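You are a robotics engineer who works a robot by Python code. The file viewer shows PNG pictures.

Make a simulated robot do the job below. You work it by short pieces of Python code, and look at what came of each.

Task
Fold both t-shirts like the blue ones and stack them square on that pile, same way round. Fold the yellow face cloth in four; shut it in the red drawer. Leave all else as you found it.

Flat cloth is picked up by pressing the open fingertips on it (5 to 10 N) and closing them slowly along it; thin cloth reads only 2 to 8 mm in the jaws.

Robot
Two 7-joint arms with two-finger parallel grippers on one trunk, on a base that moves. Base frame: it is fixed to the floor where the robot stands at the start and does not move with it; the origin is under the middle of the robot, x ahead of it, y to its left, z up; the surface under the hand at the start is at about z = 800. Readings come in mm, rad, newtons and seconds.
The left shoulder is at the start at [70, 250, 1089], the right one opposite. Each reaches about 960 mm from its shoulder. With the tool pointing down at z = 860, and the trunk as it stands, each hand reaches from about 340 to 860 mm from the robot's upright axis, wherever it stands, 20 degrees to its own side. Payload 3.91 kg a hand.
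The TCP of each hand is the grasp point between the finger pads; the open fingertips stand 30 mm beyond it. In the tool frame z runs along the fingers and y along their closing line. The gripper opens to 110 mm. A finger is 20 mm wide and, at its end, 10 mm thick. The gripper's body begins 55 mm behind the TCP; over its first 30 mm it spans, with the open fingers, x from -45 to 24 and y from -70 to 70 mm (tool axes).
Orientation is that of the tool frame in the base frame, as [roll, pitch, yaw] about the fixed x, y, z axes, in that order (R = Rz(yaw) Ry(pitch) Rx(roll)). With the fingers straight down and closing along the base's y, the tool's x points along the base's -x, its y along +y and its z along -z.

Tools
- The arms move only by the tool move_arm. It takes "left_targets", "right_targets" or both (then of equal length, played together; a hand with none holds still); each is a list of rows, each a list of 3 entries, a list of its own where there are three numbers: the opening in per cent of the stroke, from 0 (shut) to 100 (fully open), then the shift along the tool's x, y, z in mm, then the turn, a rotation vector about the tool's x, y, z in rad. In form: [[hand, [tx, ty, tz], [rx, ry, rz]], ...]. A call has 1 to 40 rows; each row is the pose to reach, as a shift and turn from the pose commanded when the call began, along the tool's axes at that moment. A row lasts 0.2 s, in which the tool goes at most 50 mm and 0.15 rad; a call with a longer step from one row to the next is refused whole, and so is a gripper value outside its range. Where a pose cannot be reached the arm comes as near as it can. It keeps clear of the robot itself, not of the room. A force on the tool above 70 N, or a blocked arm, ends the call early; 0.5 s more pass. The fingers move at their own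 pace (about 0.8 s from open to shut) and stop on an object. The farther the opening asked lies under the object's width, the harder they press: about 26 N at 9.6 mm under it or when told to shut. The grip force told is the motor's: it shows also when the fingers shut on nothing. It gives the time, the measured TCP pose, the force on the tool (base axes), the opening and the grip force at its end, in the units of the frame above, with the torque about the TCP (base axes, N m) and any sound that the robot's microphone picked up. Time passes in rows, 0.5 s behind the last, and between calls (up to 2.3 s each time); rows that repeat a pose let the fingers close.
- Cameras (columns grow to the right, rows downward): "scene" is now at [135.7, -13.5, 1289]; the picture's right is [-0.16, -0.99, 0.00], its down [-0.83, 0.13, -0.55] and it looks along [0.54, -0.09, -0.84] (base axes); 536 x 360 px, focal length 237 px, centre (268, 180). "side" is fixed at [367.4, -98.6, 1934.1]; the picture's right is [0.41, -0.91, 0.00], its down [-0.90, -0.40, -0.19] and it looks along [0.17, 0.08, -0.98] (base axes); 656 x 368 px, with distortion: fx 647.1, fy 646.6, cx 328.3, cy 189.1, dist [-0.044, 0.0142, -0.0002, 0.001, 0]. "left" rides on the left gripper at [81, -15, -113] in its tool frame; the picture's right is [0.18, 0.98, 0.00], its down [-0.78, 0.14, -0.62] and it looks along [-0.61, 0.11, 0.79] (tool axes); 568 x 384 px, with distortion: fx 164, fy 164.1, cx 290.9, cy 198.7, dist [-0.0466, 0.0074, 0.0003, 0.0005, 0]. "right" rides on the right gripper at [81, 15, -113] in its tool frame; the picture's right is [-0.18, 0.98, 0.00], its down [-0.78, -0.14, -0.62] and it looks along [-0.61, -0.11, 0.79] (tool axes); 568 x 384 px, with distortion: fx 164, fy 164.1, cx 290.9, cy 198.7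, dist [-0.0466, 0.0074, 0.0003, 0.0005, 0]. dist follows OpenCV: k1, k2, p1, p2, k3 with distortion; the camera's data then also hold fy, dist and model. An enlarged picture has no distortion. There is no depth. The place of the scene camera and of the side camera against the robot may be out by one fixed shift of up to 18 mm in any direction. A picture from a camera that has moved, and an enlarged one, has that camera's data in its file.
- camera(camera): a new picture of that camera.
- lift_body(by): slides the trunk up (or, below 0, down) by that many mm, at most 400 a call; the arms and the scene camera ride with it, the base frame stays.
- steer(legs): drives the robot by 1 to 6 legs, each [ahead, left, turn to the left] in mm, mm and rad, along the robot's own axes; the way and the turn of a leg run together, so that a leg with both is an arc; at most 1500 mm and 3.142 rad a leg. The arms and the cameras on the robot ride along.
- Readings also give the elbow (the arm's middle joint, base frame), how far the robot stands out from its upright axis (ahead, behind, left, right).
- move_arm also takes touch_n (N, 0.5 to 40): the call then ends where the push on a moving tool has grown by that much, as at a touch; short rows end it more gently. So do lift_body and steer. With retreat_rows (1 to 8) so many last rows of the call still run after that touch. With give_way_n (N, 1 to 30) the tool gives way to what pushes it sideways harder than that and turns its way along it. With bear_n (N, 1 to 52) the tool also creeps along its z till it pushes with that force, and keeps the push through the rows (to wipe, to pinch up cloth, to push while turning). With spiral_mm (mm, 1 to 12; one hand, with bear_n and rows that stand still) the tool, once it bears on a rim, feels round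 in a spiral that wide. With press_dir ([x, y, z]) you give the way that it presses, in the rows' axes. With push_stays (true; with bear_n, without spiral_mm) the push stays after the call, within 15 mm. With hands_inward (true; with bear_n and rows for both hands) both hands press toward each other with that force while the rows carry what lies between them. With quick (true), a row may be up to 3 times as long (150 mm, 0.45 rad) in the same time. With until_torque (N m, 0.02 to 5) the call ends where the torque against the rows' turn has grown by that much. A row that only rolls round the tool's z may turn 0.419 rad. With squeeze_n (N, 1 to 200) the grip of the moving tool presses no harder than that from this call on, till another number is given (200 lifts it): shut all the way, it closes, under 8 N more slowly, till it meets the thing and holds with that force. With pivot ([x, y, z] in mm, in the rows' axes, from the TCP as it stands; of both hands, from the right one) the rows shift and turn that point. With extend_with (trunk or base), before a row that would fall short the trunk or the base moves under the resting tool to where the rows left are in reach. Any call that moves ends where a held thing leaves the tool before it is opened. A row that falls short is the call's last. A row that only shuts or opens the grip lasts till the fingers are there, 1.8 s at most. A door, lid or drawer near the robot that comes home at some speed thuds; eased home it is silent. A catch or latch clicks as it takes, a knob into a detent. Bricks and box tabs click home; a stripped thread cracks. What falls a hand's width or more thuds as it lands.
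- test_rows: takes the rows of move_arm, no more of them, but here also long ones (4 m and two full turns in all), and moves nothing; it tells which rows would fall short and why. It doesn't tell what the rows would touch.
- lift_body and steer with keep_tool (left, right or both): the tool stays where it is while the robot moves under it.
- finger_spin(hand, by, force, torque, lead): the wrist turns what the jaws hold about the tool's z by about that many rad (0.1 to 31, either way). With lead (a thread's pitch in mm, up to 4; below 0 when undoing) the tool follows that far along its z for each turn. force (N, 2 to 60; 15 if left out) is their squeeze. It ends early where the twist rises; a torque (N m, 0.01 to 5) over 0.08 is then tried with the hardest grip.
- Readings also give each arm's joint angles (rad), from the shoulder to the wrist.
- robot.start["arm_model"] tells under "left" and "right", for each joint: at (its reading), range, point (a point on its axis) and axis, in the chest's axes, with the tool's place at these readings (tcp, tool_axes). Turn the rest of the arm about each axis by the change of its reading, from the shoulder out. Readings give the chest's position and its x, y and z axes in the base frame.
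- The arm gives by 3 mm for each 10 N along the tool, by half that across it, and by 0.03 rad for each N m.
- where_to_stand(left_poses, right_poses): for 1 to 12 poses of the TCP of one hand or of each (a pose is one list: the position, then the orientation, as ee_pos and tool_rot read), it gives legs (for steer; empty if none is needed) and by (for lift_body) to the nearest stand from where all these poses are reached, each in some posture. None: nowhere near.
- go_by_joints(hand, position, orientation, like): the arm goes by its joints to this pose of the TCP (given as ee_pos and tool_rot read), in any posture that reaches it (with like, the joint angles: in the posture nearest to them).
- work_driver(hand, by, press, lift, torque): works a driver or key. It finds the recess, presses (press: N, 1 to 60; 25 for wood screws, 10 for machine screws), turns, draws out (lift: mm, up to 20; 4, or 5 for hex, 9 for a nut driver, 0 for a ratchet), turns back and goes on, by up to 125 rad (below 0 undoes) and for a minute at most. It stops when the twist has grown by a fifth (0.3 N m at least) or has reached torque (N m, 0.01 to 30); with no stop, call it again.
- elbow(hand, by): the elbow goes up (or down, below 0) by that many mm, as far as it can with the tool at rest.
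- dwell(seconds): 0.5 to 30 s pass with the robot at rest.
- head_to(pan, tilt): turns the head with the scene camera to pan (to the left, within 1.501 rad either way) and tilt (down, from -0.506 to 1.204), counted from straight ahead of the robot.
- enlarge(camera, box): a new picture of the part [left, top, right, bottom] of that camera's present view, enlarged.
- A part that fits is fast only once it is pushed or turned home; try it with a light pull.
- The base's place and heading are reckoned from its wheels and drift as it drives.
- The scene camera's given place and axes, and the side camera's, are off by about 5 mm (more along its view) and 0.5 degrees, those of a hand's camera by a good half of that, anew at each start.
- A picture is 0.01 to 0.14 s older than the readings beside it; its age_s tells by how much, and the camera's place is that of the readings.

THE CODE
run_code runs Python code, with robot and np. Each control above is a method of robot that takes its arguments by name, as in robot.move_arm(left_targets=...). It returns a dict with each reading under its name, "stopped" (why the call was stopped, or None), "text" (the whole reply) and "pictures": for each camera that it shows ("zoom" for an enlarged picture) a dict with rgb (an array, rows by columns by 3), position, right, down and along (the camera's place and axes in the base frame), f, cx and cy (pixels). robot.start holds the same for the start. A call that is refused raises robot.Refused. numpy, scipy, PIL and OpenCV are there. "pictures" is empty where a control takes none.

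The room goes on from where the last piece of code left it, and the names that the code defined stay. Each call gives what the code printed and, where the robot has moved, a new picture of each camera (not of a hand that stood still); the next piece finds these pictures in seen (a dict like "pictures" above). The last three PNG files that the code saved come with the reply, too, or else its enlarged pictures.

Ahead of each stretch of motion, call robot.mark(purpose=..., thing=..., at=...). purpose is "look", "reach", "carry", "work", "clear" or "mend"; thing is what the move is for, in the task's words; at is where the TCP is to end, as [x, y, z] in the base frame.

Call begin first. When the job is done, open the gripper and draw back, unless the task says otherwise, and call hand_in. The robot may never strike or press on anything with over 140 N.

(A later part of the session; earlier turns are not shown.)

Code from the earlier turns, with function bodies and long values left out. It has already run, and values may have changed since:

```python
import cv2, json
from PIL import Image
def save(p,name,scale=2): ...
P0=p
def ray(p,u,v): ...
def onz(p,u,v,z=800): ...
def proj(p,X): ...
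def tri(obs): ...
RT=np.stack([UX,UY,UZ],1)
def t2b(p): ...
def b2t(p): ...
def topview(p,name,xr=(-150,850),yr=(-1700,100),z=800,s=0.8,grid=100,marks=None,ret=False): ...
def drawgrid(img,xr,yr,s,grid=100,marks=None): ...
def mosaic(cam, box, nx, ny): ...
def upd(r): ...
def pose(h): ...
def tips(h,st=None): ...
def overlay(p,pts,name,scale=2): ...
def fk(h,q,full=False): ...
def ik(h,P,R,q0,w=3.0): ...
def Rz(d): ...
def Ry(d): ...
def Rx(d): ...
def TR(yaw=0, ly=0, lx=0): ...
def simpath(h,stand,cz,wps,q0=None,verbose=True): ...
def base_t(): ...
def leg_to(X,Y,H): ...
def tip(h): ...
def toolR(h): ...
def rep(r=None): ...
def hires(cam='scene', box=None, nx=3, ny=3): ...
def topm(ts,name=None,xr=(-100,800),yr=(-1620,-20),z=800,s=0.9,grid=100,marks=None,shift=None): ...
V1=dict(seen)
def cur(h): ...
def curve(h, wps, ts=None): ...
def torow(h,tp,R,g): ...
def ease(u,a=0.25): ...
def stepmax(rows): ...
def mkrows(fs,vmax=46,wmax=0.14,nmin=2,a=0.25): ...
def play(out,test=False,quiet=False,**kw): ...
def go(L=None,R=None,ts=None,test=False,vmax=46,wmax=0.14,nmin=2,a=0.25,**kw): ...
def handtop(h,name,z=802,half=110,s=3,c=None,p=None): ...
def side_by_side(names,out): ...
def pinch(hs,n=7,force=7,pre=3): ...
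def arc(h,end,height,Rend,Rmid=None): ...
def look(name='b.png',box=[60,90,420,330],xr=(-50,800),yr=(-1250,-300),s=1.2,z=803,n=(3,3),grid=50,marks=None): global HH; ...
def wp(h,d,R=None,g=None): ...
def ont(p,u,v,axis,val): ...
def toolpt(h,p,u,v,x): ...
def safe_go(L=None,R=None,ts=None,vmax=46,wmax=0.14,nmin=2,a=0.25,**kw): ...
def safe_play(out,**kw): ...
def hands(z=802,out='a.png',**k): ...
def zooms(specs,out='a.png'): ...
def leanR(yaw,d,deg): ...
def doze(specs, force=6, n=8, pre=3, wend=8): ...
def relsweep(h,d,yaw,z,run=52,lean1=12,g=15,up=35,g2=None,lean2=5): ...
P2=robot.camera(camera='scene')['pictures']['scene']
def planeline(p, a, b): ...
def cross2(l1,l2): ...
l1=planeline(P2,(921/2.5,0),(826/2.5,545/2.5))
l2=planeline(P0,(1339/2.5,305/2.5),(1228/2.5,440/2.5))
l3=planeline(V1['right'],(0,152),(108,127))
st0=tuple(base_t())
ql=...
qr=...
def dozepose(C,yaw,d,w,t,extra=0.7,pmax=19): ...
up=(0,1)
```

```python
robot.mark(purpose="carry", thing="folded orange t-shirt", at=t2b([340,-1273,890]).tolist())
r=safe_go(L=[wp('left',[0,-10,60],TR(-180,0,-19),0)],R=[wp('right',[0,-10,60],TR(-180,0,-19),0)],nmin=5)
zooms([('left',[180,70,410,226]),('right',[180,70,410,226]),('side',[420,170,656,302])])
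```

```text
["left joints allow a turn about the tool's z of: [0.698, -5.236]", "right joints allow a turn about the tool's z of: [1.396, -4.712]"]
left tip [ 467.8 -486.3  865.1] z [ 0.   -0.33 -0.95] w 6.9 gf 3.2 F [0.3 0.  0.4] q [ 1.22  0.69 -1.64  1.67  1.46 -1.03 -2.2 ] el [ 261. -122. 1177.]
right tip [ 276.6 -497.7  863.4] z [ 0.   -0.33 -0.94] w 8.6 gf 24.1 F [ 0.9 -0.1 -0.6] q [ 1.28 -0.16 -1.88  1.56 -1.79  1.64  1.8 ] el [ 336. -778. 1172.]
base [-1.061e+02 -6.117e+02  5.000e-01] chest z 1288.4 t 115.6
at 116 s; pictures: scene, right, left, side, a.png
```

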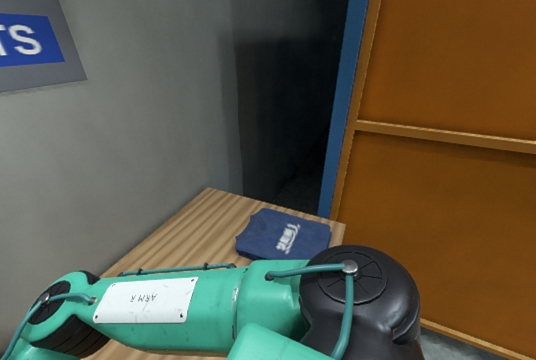

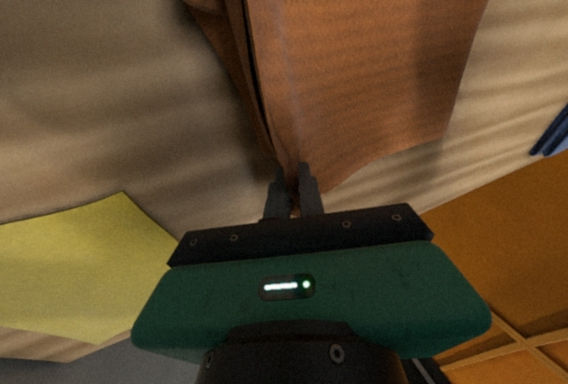

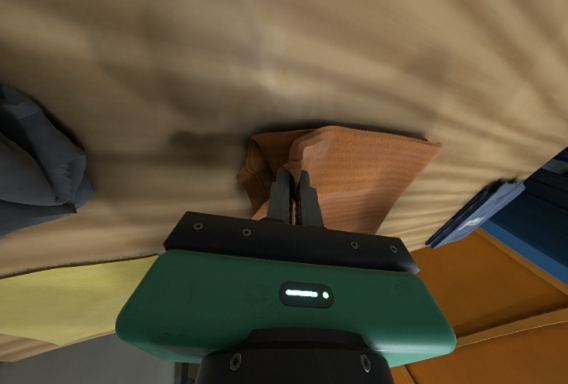

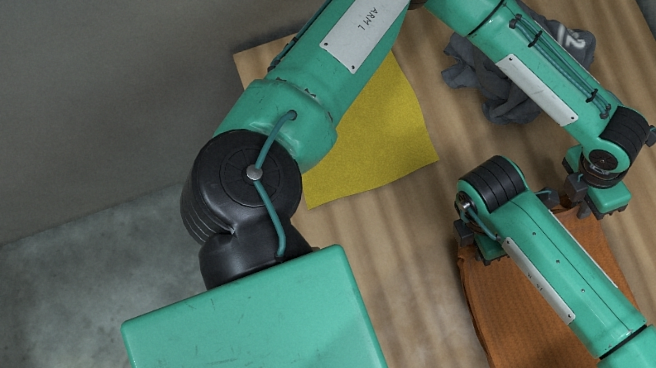

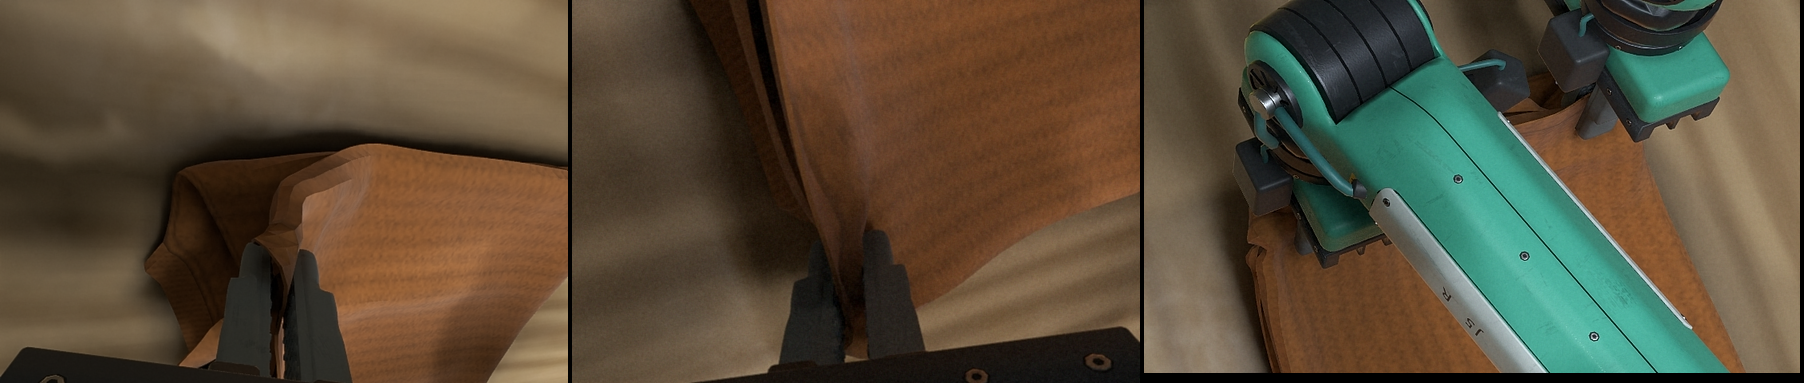

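```python
robot.mark(purpose="mend", thing="folded orange t-shirt, far corner", at=t2b([470,-490,840]).tolist())
L=[([468,-474,815],TR(-180,0,-15),0),([468,-462,820],TR(-180,0,-9),40),dozepose([470,-498,836],-180,up,84,10)]
R_=[([277,-487,811],TR(-180,0,-19),0)]*3
r=safe_go(L=L,R=R_,ts=[0.4,0.7,1],nmin=11,a=0.08)
hands(z=810)
```

```text
["left joints allow a turn about the tool's z of: [0.873, -5.236]", "right joints allow a turn about the tool's z of: [1.571, -4.712]"]
left tip [ 469.5 -456.3  830.7] z [ 0.   -0.12 -0.99] w 83.8 gf 0.1 F [-0.2 -0.5  0.2] q [ 1.24  0.64 -1.73  1.62  1.34 -1.13 -2.12] el [ 275. -139. 1179.]
right tip [ 277.1 -486.2  811.4] z [ 0.   -0.32 -0.95] w 8.8 gf 24.3 F [0.6 0.  1.4] q [ 1.21 -0.2  -1.94  1.44 -1.85  1.57  1.77] el [ 322. -764. 1144.]
base [-1.061e+02 -6.117e+02  5.000e-01] chest z 1288.7 t 118.1
at 118 s; pictures: scene, right, left, side, a.png
```

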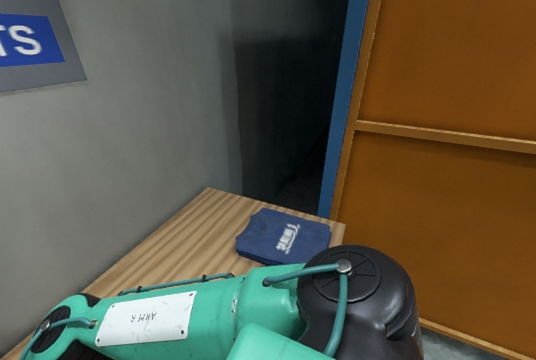

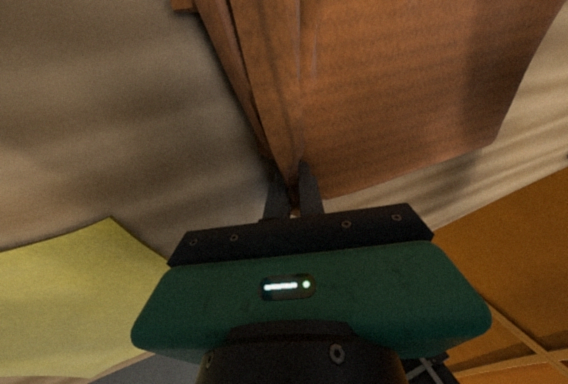

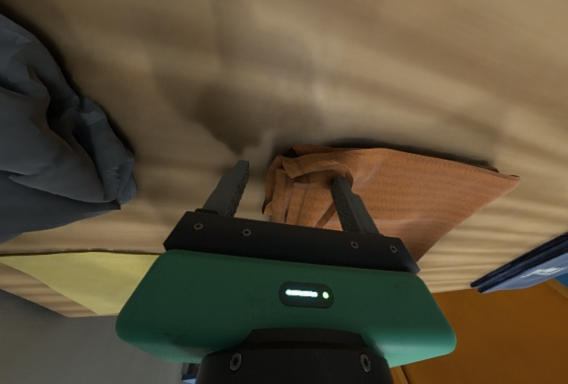

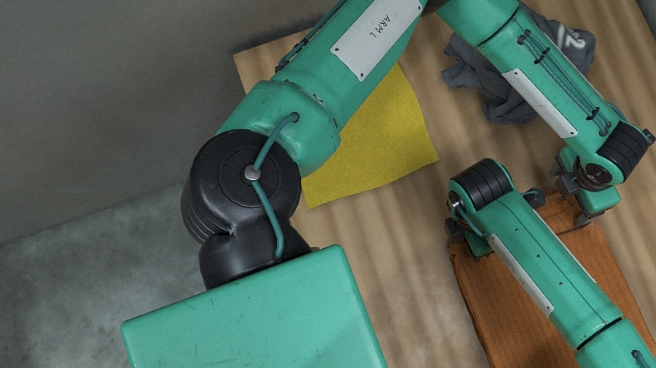

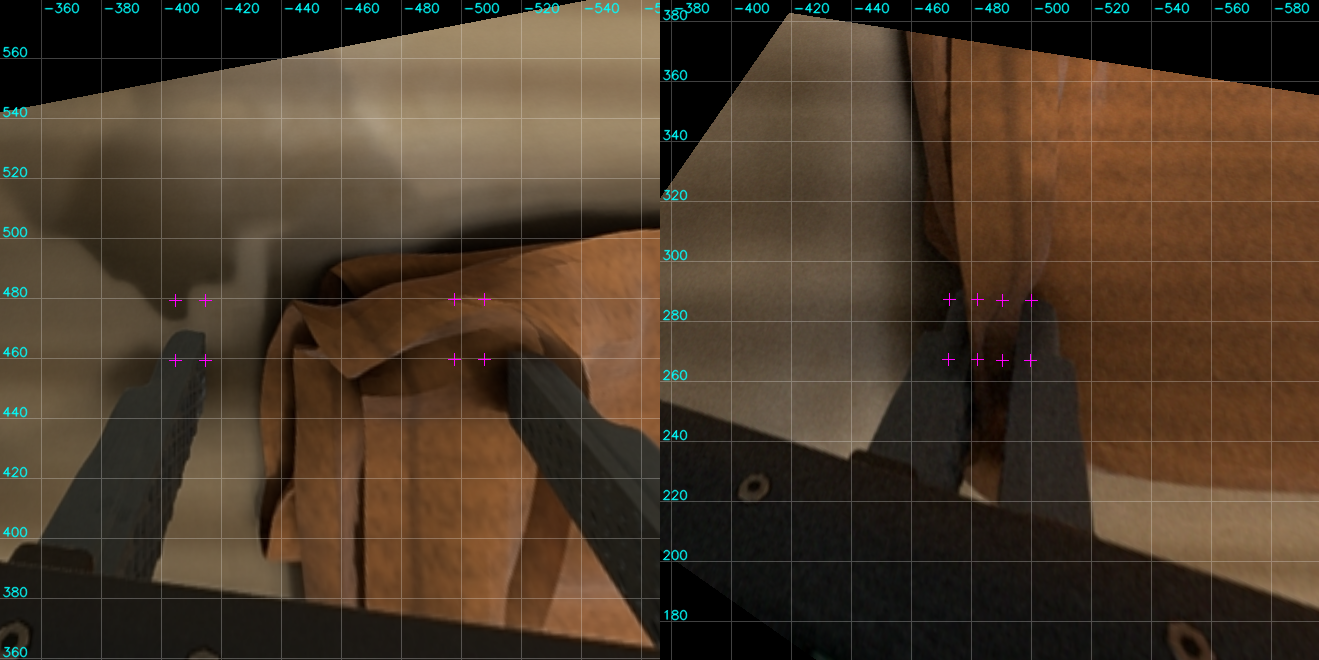

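```python
def dozepose(C,yaw,d,w,t,extra=0.7,pmax=15):
    d=np.array([d[0],d[1],0.]); d/=np.linalg.norm(d)
    ph=min(np.degrees(np.arctan(t/(w+10)))+extra,pmax); e=d*np.cos(np.radians(ph))-np.array([0,0,1.])*np.sin(np.radians(ph))
    return (np.array(C,float)+e*w/2,leanR(yaw,d,ph),w/1.1)
safe_go(L=[dozepose([468,-502,817],-180,up,80,10)],nmin=3,quiet=True)
r=doze({'left':(-180,up,80,10)},pre=4,n=11,wend=14,force=8)
zooms([('left',[200,90,390,220]),('right',[200,20,390,150])])
```

```text
["left joints allow a turn about the tool's z of: [0.698, -5.411]"]
left tip [ 467.8 -498.2  809.7] z [-0.   -0.27 -0.96] w 8.4 gf 21.8 F [ 0.1 -0.9  9.4] q [ 1.16  0.61 -1.68  1.57  1.38 -1.   -2.18] el [ 272. -151. 1151.]
right tip [ 276.9 -486.3  811.5] z [ 0.   -0.32 -0.95] w 8.8 gf 24.8 F [0.8 0.  1.2] q [ 1.21 -0.2  -1.94  1.44 -1.85  1.57  1.77] el [ 322. -764. 1144.]
base [-1.061e+02 -6.117e+02  5.000e-01] chest z 1288.5 t 123.3
at 123 s; pictures: scene, left, side, a.png
```

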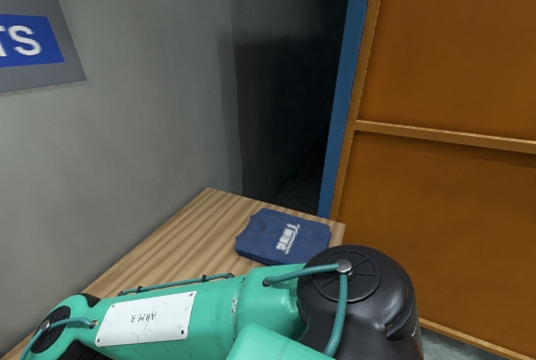

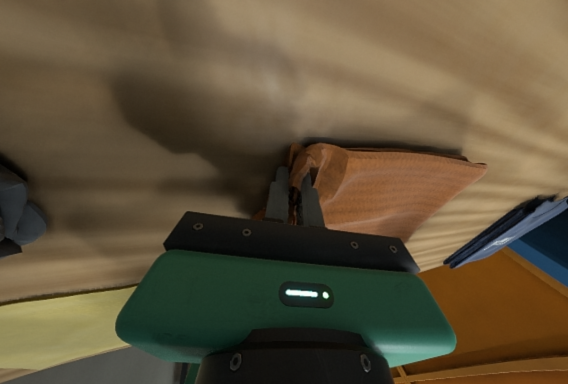

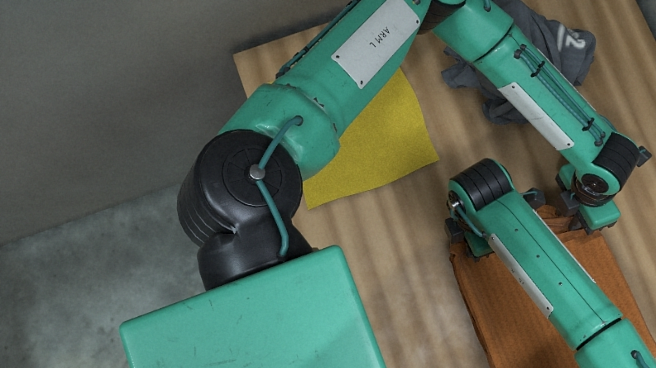

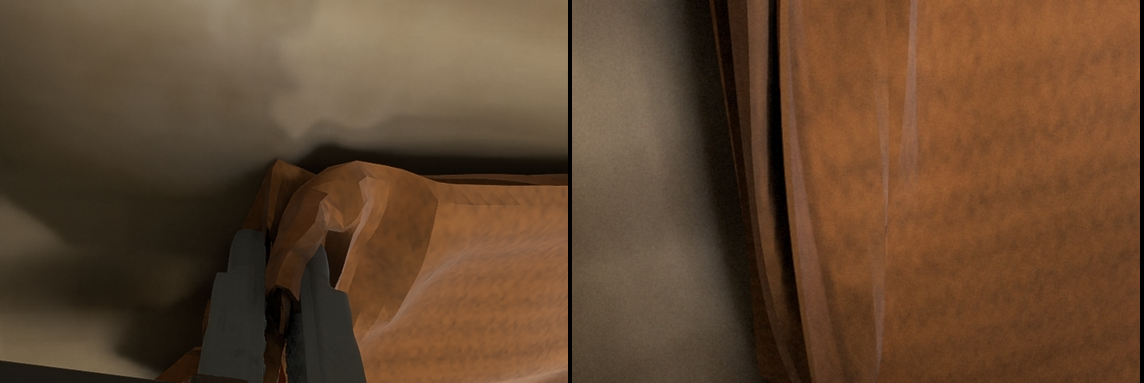

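```python
robot.mark(purpose="carry", thing="folded orange t-shirt", at=t2b([340,-1273,890]).tolist())
r=safe_go(L=[wp('left',[0,-10,60],TR(-180,0,-17),0)],R=[wp('right',[0,-10,60],TR(-180,0,-17),0)],nmin=5)
zooms([('left',[180,70,410,226]),('right',[180,20,410,176]),('side',[420,170,656,302])])
```

```text
["left joints allow a turn about the tool's z of: [0.873, -5.236]", "right joints allow a turn about the tool's z of: [1.396, -4.712]"]
left tip [ 468.2 -507.4  866.1] z [-0.   -0.28 -0.96] w 7.1 gf 18.5 F [-0.3 -0.   0.3] q [ 1.23  0.63 -1.64  1.66  1.41 -1.09 -2.13] el [ 275. -143. 1174.]
right tip [ 277.6 -496.9  871.3] z [-0.01 -0.3  -0.96] w 8.6 gf 23.9 F [ 0.8 -0.2 -0.6] q [ 1.29 -0.14 -1.86  1.59 -1.79  1.63  1.8 ] el [ 339. -787. 1175.]
base [-1.061e+02 -6.117e+02  5.000e-01] chest z 1288.5 t 125.4
at 125 s; pictures: scene, right, left, side, a.png
```

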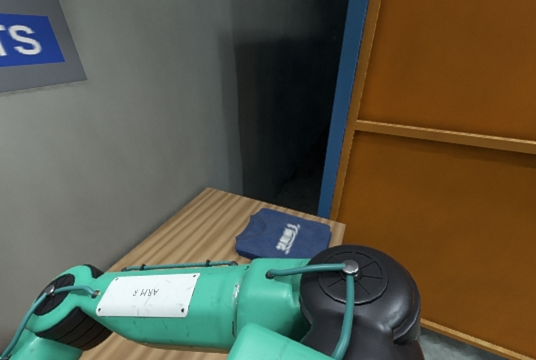

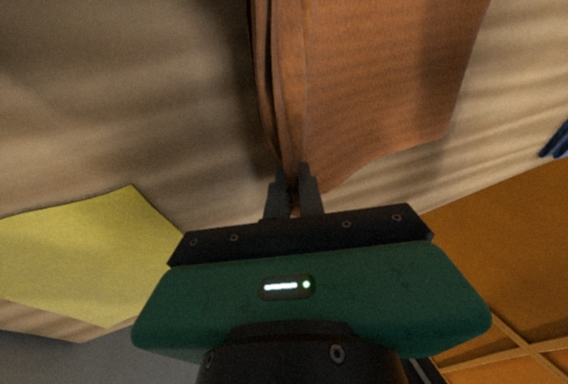

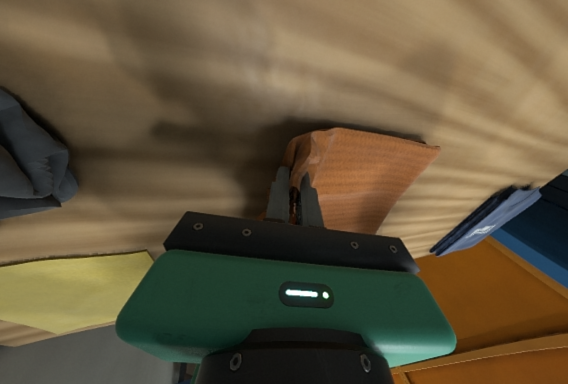

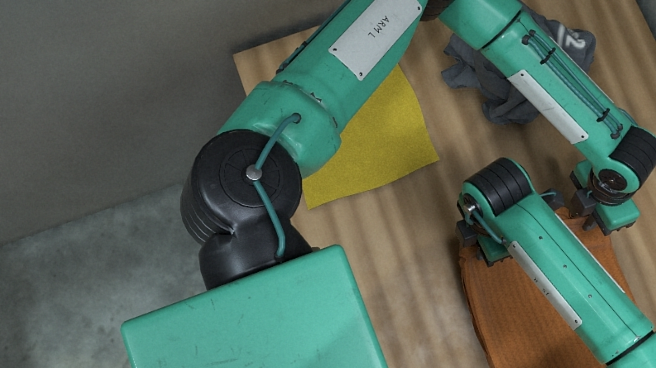

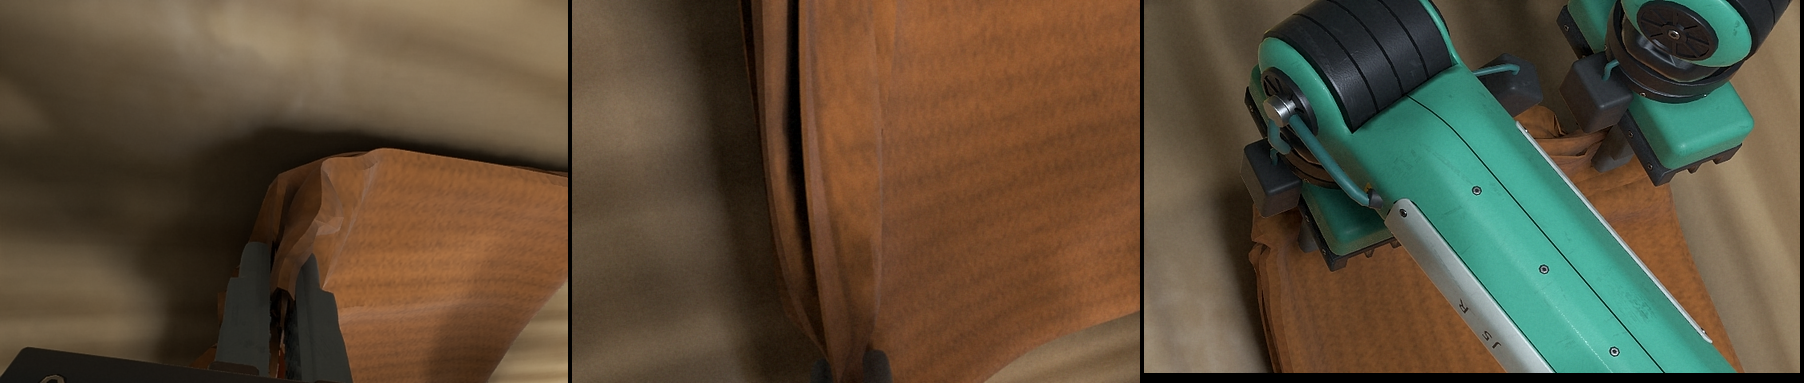

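```python
def pairpose(c,ang,half,zl,zr,yaw):
    u=np.array([np.cos(np.radians(ang)),np.sin(np.radians(ang))]); c=np.array(c,float)
    return (np.r_[c+half*u,zl],TR(yaw),0),(np.r_[c-half*u,zr],TR(yaw),0)
L=[([468,-585,985],TR(-180,0,-8),0),([468,-715,1075],TR(-180),0)]; R_=[([277,-580,998],TR(-180,0,-8),0),([277,-715,1092],TR(-180),0)]
for c,ang,z in[((372,-760),2,1135),((368,-790),25,1158),((358,-825),55,1160),((348,-855),87,1160),((339,-874),118,1160)]:
    a_,b_=pairpose(c,ang,95.5,z,z+17,ang-180); L.append(a_); R_.append(b_)
r=safe_go(L=L,R=R_,ts=[0.17,0.36,0.47,0.58,0.72,0.86,1],nmin=28,a=0.12)
upd(robot.head_to(pan=-0.55,tilt=0.8))
```

```text
["left joints allow a turn about the tool's z of: [3.665, -2.618]", "right joints allow a turn about the tool's z of: [4.189, -1.745]"]
left tip [ 294.  -788.6 1160.6] z [-0. -0. -1.] w 7.1 gf 18.8 F [ 0.6 -1.1 -0.1] q [ 1.8  -0.09 -1.53  1.68  1.8  -1.56  0.7 ] el [ 347. -420. 1381.]
right tip [ 382.5 -960.6 1174. ] z [ 0.    0.01 -1.  ] w 7.6 gf 20.6 F [-0.7  1.2 -0.8] q [ 1.53  1.17 -1.22  2.04 -1.44  1.85 -1.16] el [  139. -1223.  1289.]
base [-1.061e+02 -6.117e+02  5.000e-01] chest z 1289.0 t 133.2
at 135 s; pictures: scene, right, left, side
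```

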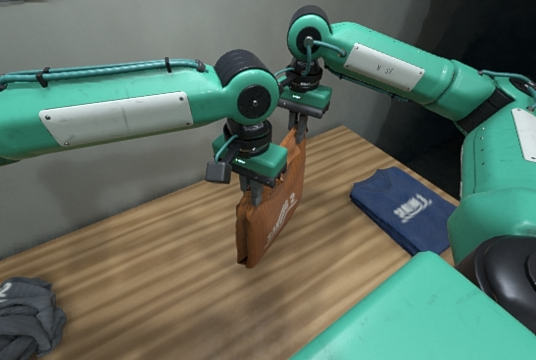

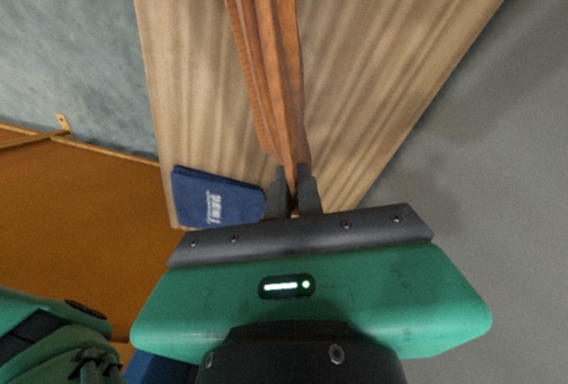

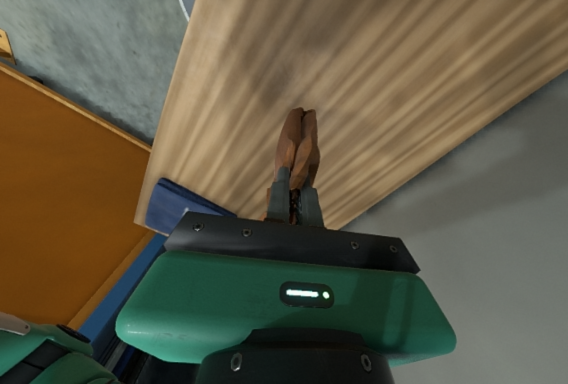

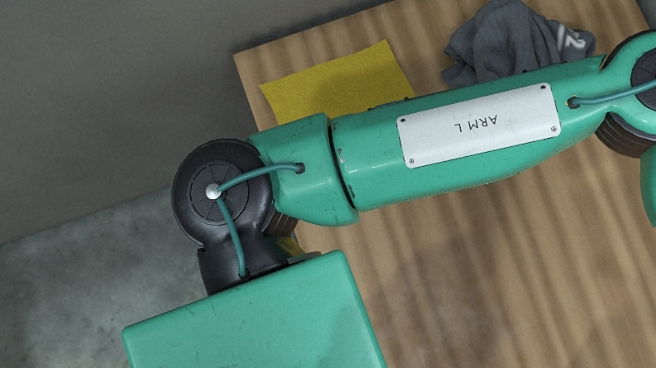

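```python
def planeview(ts,name,O,U,Vv,ur,vr,s=2,grid=50,marks=None):
    if isinstance(ts,dict): ts=[ts]
    W=int((ur[1]-ur[0])*s);H=int((vr[1]-vr[0])*s)
    cc,rr=np.meshgrid(np.arange(W),np.arange(H))
    P=np.array(O,float)+(ur[1]-cc/s)[...,None]*np.array(U,float)+(vr[1]-rr/s)[...,None]*np.array(Vv,float)
    B=t2b(P); out=np.zeros((H,W,3),np.uint8); best=np.full((H,W),-1.0)
    for p in ts:
        uv=np.nan_to_num(proj(p,B),nan=-10).astype(np.float32); h_,w_=p['rgb'].shape[:2]
        m=np.minimum(np.minimum(uv[...,0],w_-uv[...,0]),np.minimum(uv[...,1],h_-uv[...,1]))
        img=cv2.remap(np.ascontiguousarray(p['rgb']).astype(np.uint8),uv[...,0]-0.5,uv[...,1]-0.5,cv2.INTER_LINEAR,borderMode=cv2.BORDER_REPLICATE)
        k=m>best; out[k]=img[k]; best[k]=m[k]
    Image.fromarray(drawgrid(out,vr,ur,s,grid,marks)).save(name)
zs=robot.enlarge(camera='scene',box=[180,100,350,280])['pictures']['zoom']; save(zs,'a.png',2)
a_,b_=tip('left'),tip('right'); U=(a_-b_)*[1,1,0]; U/=np.linalg.norm(U); O=(a_+b_)/2*[1,1,0]
planeview(zs,'b.png',O,U,[0,0,1],(-200,200),(800,1250),marks=[(a_[2],(a_-O)@U),(b_[2],(b_-O)@U)])
```

```text
at 135 s; pictures: a.png, b.png
```

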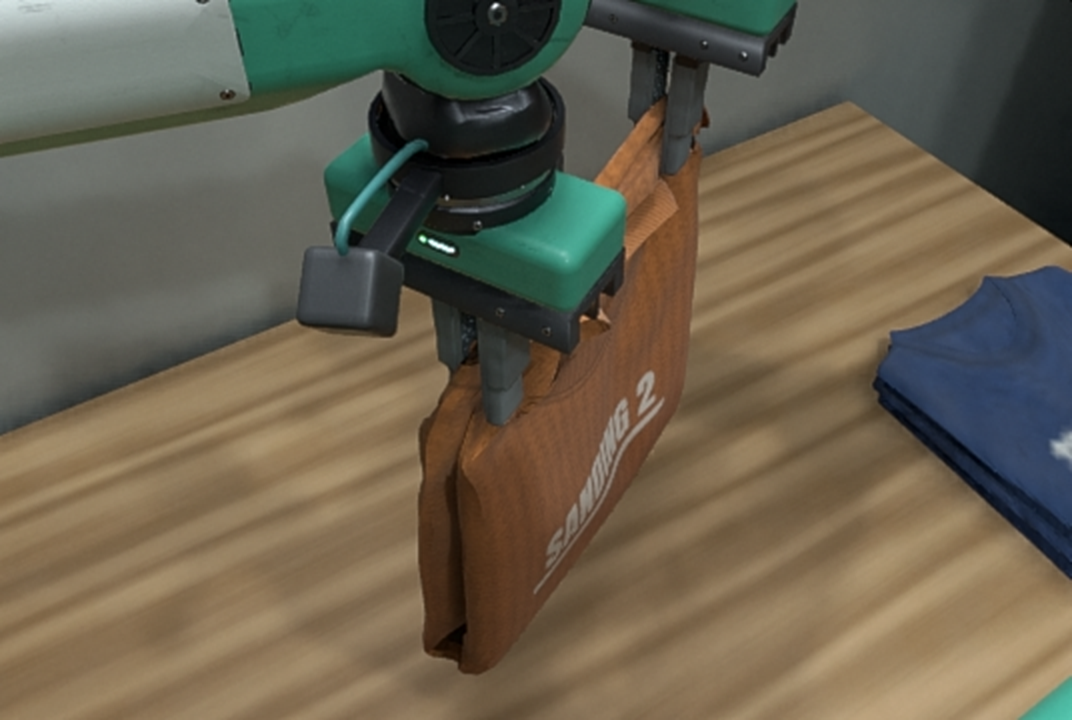

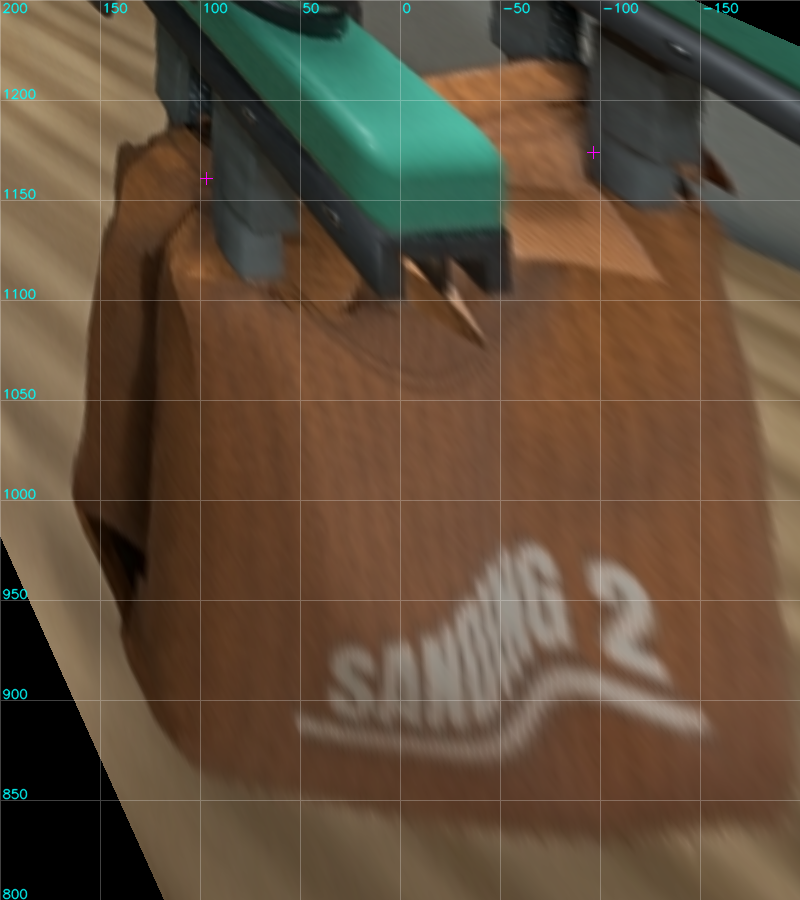

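```python
rep(robot.steer(legs=[leg_to(-140,-925,-28)]))
pl=robot.enlarge(camera='left',box=[120,20,460,250])['pictures']['zoom']; pr=robot.enlarge(camera='right',box=[120,20,460,250])['pictures']['zoom']
HP=hires('scene',[200,100,500,330],2,2)
k=dict(xr=(-50,480),yr=(-1620,-1150),z=835,s=1.1,grid=50)
ims=[drawgrid(topm(p,None,**k),k['xr'],k['yr'],k['s'],50) for p in(pl,pr,HP)]
Image.fromarray(np.hstack(ims)).save('a.png')
```

```text
left tip [  130.5 -1267.3  1160.5] z [-0. -0. -1.] w 7.1 gf 18.6 F [-0.1 -1.4 -0.3] q [ 1.8  -0.09 -1.53  1.68  1.8  -1.56  0.7 ] el [ 351. -967. 1381.]
right tip [  128.  -1460.5  1174.4] z [ 0.01  0.01 -1.  ] w 7.3 gf 20.9 F [-0.1  1.6 -1.2] q [ 1.53  1.17 -1.22  2.04 -1.44  1.85 -1.17] el [ -210. -1578.  1289.]
base [-145.1 -923.1  -28. ] chest z 1289.1 t 138.2
at 140 s; pictures: scene, right, left, side, a.png
```

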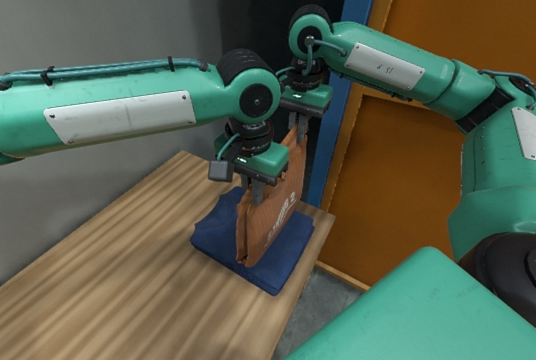

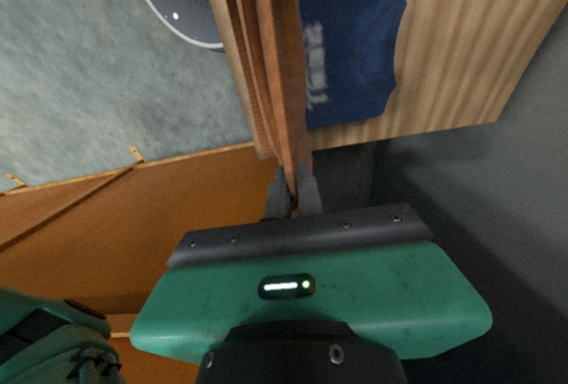

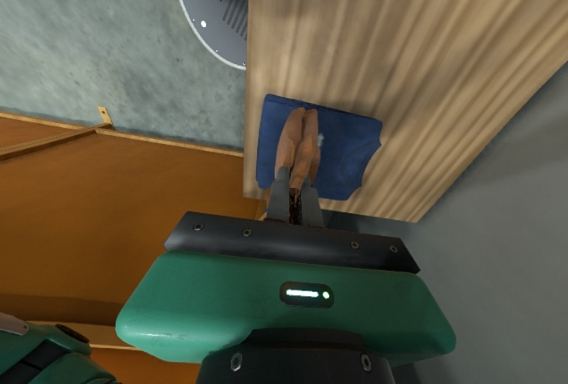

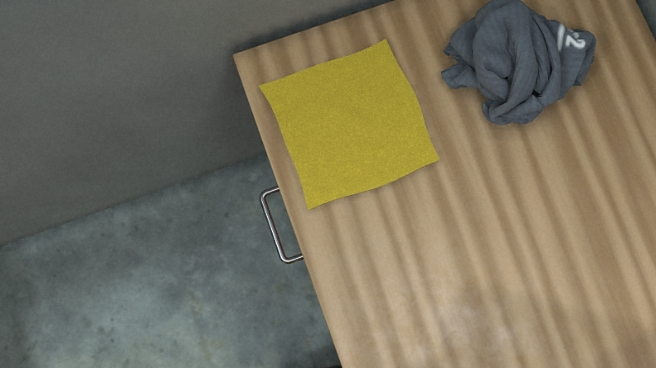

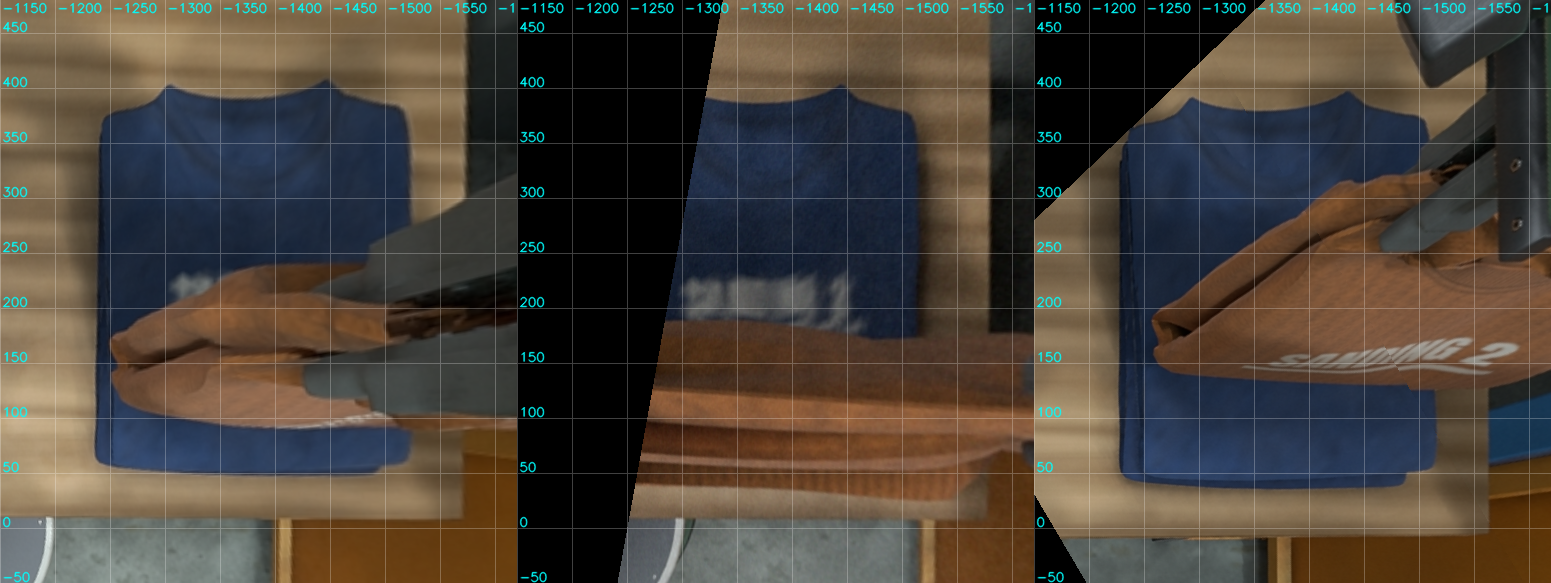

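```python
def layway(y,x0,Lm,zt,xe,ze,yaw=-90,lean=34):
    return [([x0-8,y,zt+Lm+22],TR(yaw),0),([x0+2,y,zt+Lm-14],TR(yaw,2),0),([x0+0.38*Lm,y,zt+0.75*Lm],TR(yaw,0.3*lean),0),([x0+0.76*Lm,y,zt+0.44*Lm],TR(yaw,0.68*lean),0),([xe,y,ze],TR(yaw,lean),0)]
L=layway(-1280,57,273,838,331,858); R_=layway(-1471,57,293,838,349,858)
go(L=L,R=R_,ts=[0.2,0.31,0.54,0.78,1],nmin=24,a=0.12,test=True)
simpath('right',tuple(base_t()),1289,[(w[0],w[1]) for w in R_]);
```

```text
every row is in reach
right [   49 -1471  1153] err 0.0 [ 1.49  1.37 -1.23  2.16 -1.44  1.79 -1.26] elbow [ -300. -1564.  1289.]
right [   59 -1471  1117] err 0.0 [ 1.43  1.34 -1.28  2.15 -1.5   1.75 -1.25] elbow [ -287. -1566.  1281.]
right [  168. -1471.  1058.] err 0.0 [ 1.4   0.99 -1.39  1.81 -1.59  1.8  -1.24] elbow [ -149. -1570.  1253.]
right [  280. -1471.   967.] err 0.0 [ 1.35  0.58 -1.51  1.22 -1.66  1.85 -1.4 ] elbow [ 1.000e+00 -1.511e+03  1.215e+03]
right [  349 -1471   858] err 5.7 [ 1.24 -0.02 -1.62  0.1  -1.77  1.79 -1.92] elbow [  144. -1327.  1162.]
at 140 s; pictures: scene, side
```

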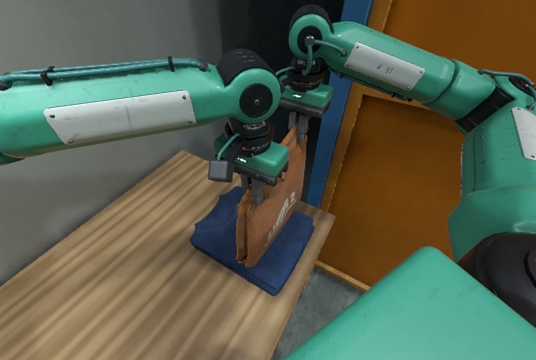

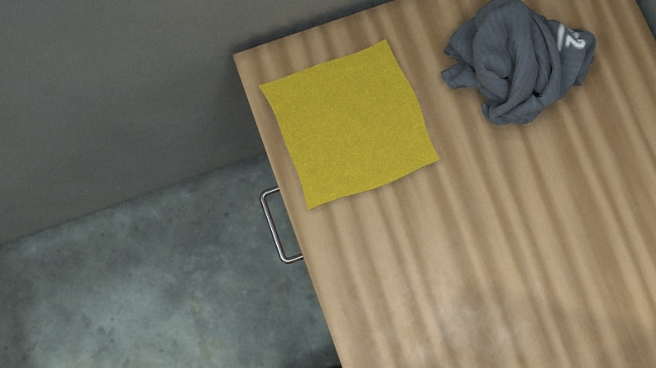

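```python
L=layway(-1280,54,273,838,322,864,lean=29); R_=layway(-1471,54,293,838,340,864,lean=29)
r=safe_go(L=L,R=R_,ts=[0.2,0.31,0.54,0.78,1],nmin=24,a=0.12)
def pilelook(z=855,name='a.png',box=[170,150,370,310],cams=('left','right')):
    global HP
    HP=hires('scene',box,2,2)
    k=dict(xr=(-20,480),yr=(-1600,-1170),z=z,s=1.5,grid=50)
    ps=[HP]+[robot.enlarge(camera=c,box=[60,0,520,310])['pictures']['zoom'] for c in cams]
    Image.fromarray(np.hstack([drawgrid(topm(p,None,**k),k['xr'],k['yr'],k['s'],50) for p in ps])).save(name)
pilelook(cams=('left',))
save(robot.enlarge(camera='scene',box=[170,160,350,300])['pictures']['zoom'],'b.png',2)
```

```text
["left joints allow a turn about the tool's z of: [2.793, -3.316]", "right joints allow a turn about the tool's z of: [4.712, -1.222]"]
left tip [  322.3 -1280.9   864. ] z [-0.48  0.   -0.88] w 7.1 gf 18.3 F [-0.6 -0.1  1.1] q [ 1.24  0.01 -1.66  0.94  1.86 -1.4  -0.23] el [ 364. -926. 1159.]
right tip [  340.5 -1471.3   863.8] z [-0.48 -0.   -0.88] w 7.1 gf 19.8 F [-0.6  0.1 -0.5] q [ 1.26  0.27 -1.57  0.69 -1.73  1.78 -1.62] el [   90. -1429.  1168.]
base [-145.  -922.9  -28. ] chest z 1288.5 t 145.5
at 146 s; pictures: scene, right, left, side, a.png, b.png
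```

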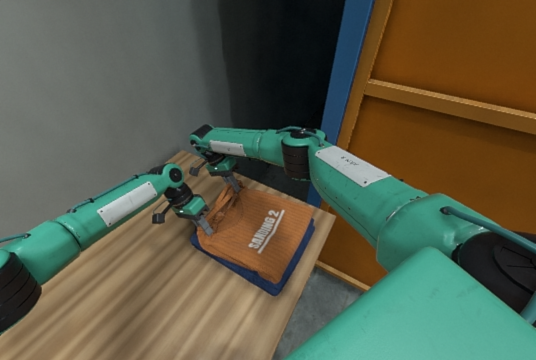

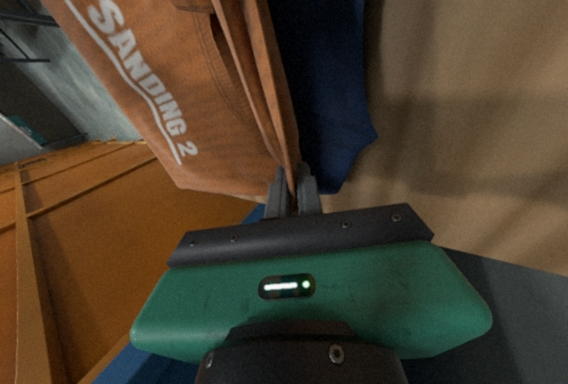

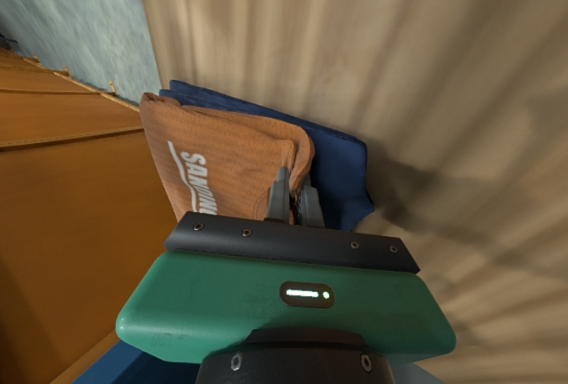

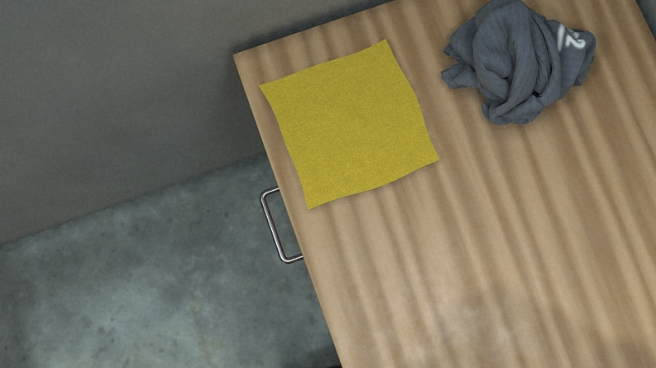

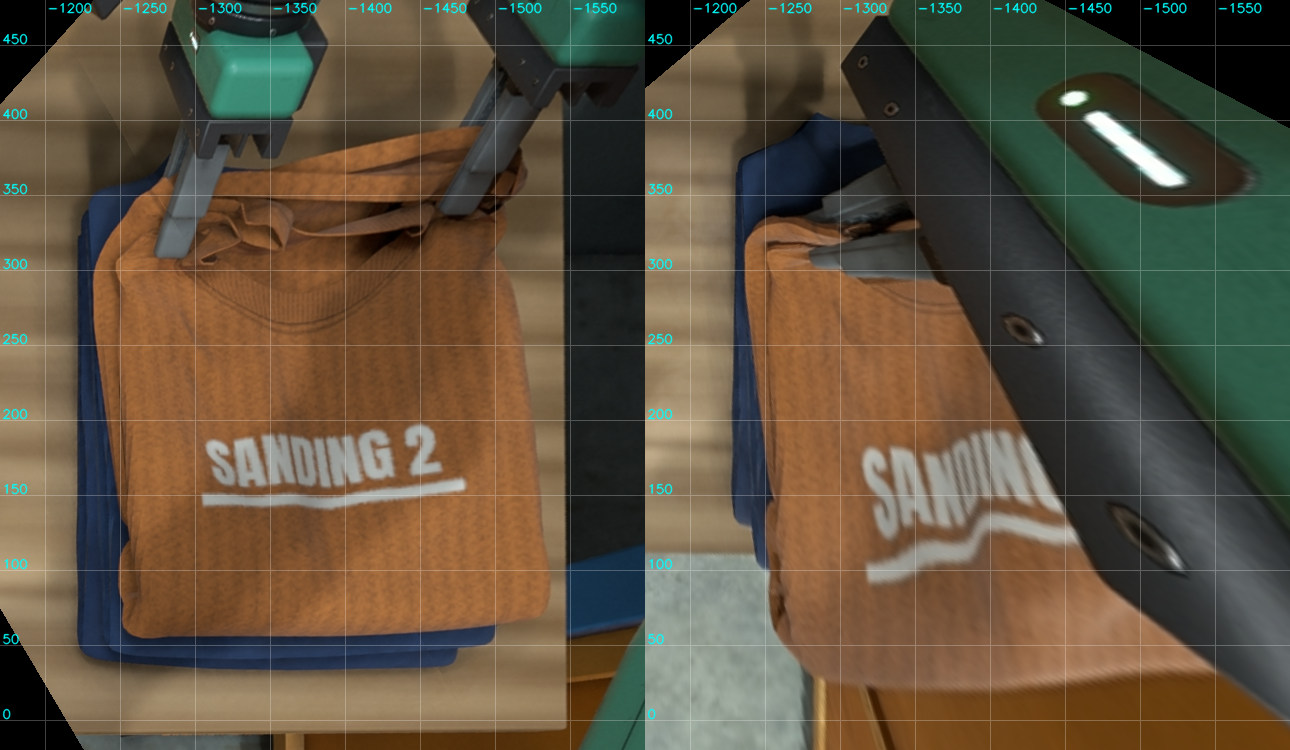

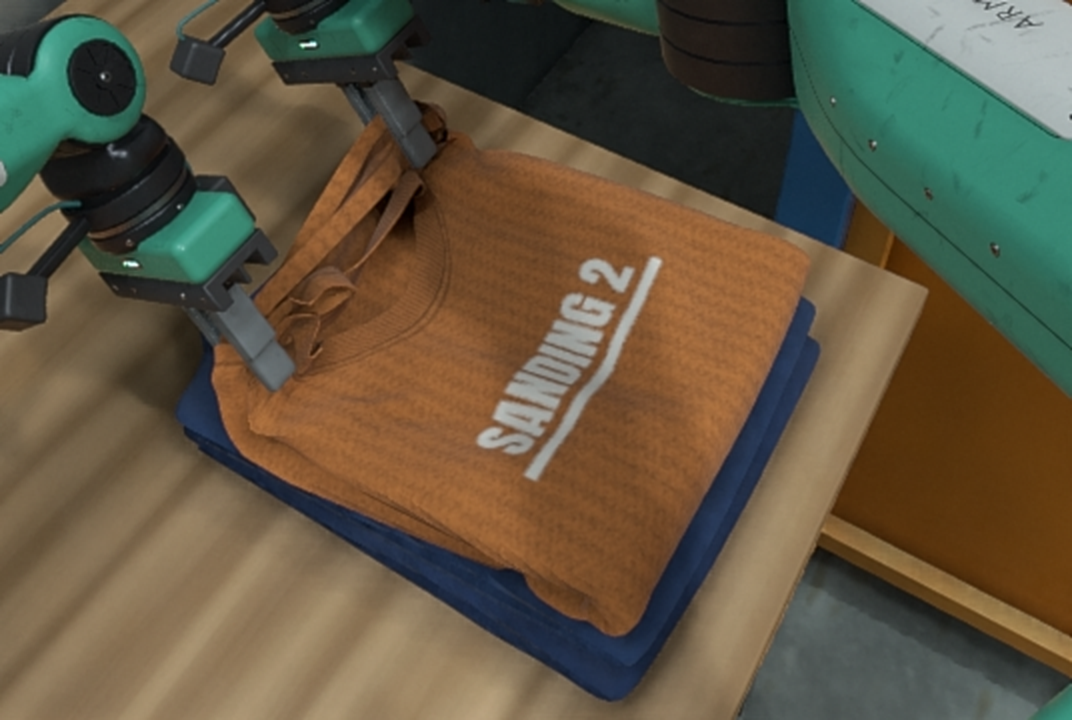

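```python
robot.mark(purpose="clear", thing="orange t-shirt on the pile", at=t2b([375,-1285,930]).tolist())
def rs(p,z,run,yaw=-90,d=(1,0)):
    p=np.array(p,float); d3=np.array([d[0],d[1],0.]); P=lambda a,zz: np.array([p[0],p[1],zz])+d3*a
    return [(P(0,z-2),leanR(yaw,d,29),0),(P(4,z),leanR(yaw,d,23),17),(P(14,z),leanR(yaw,d,14),17),(P(run,z+1),leanR(yaw,d,12),17),(P(run+12,z+42),leanR(yaw,d,5),12)]
r=safe_go(L=rs([324,-1285],861,48),R=rs([340,-1476],861,40),ts=[0.15,0.36,0.52,0.8,1],nmin=16,a=0.08)
pilelook(cams=('right',))
save(robot.enlarge(camera='scene',box=[170,160,350,300])['pictures']['zoom'],'b.png',2)
```

```text
["left joints allow a turn about the tool's z of: [2.967, -2.967]", "right joints allow a turn about the tool's z of: [4.538, -1.396]"]
left tip [  384.8 -1285.    902.8] z [-0.09 -0.   -1.  ] w 12.4 gf 0.1 F [ 0.2 -0.2  0.4] q [ 1.42  0.04 -1.79  1.11  1.62 -1.3  -0.  ] el [ 384. -925. 1224.]
right tip [  392.3 -1476.1   903.5] z [-0.09  0.   -1.  ] w 14.3 gf 0.1 F [-0.1  0.1 -0.4] q [ 1.29  0.46 -1.48  1.02 -1.76  1.5  -1.5 ] el [   42. -1482.  1190.]
base [-145.  -922.9  -28. ] chest z 1289.7 t 149.3
at 150 s; pictures: scene, right, left, side, a.png, b.png
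```

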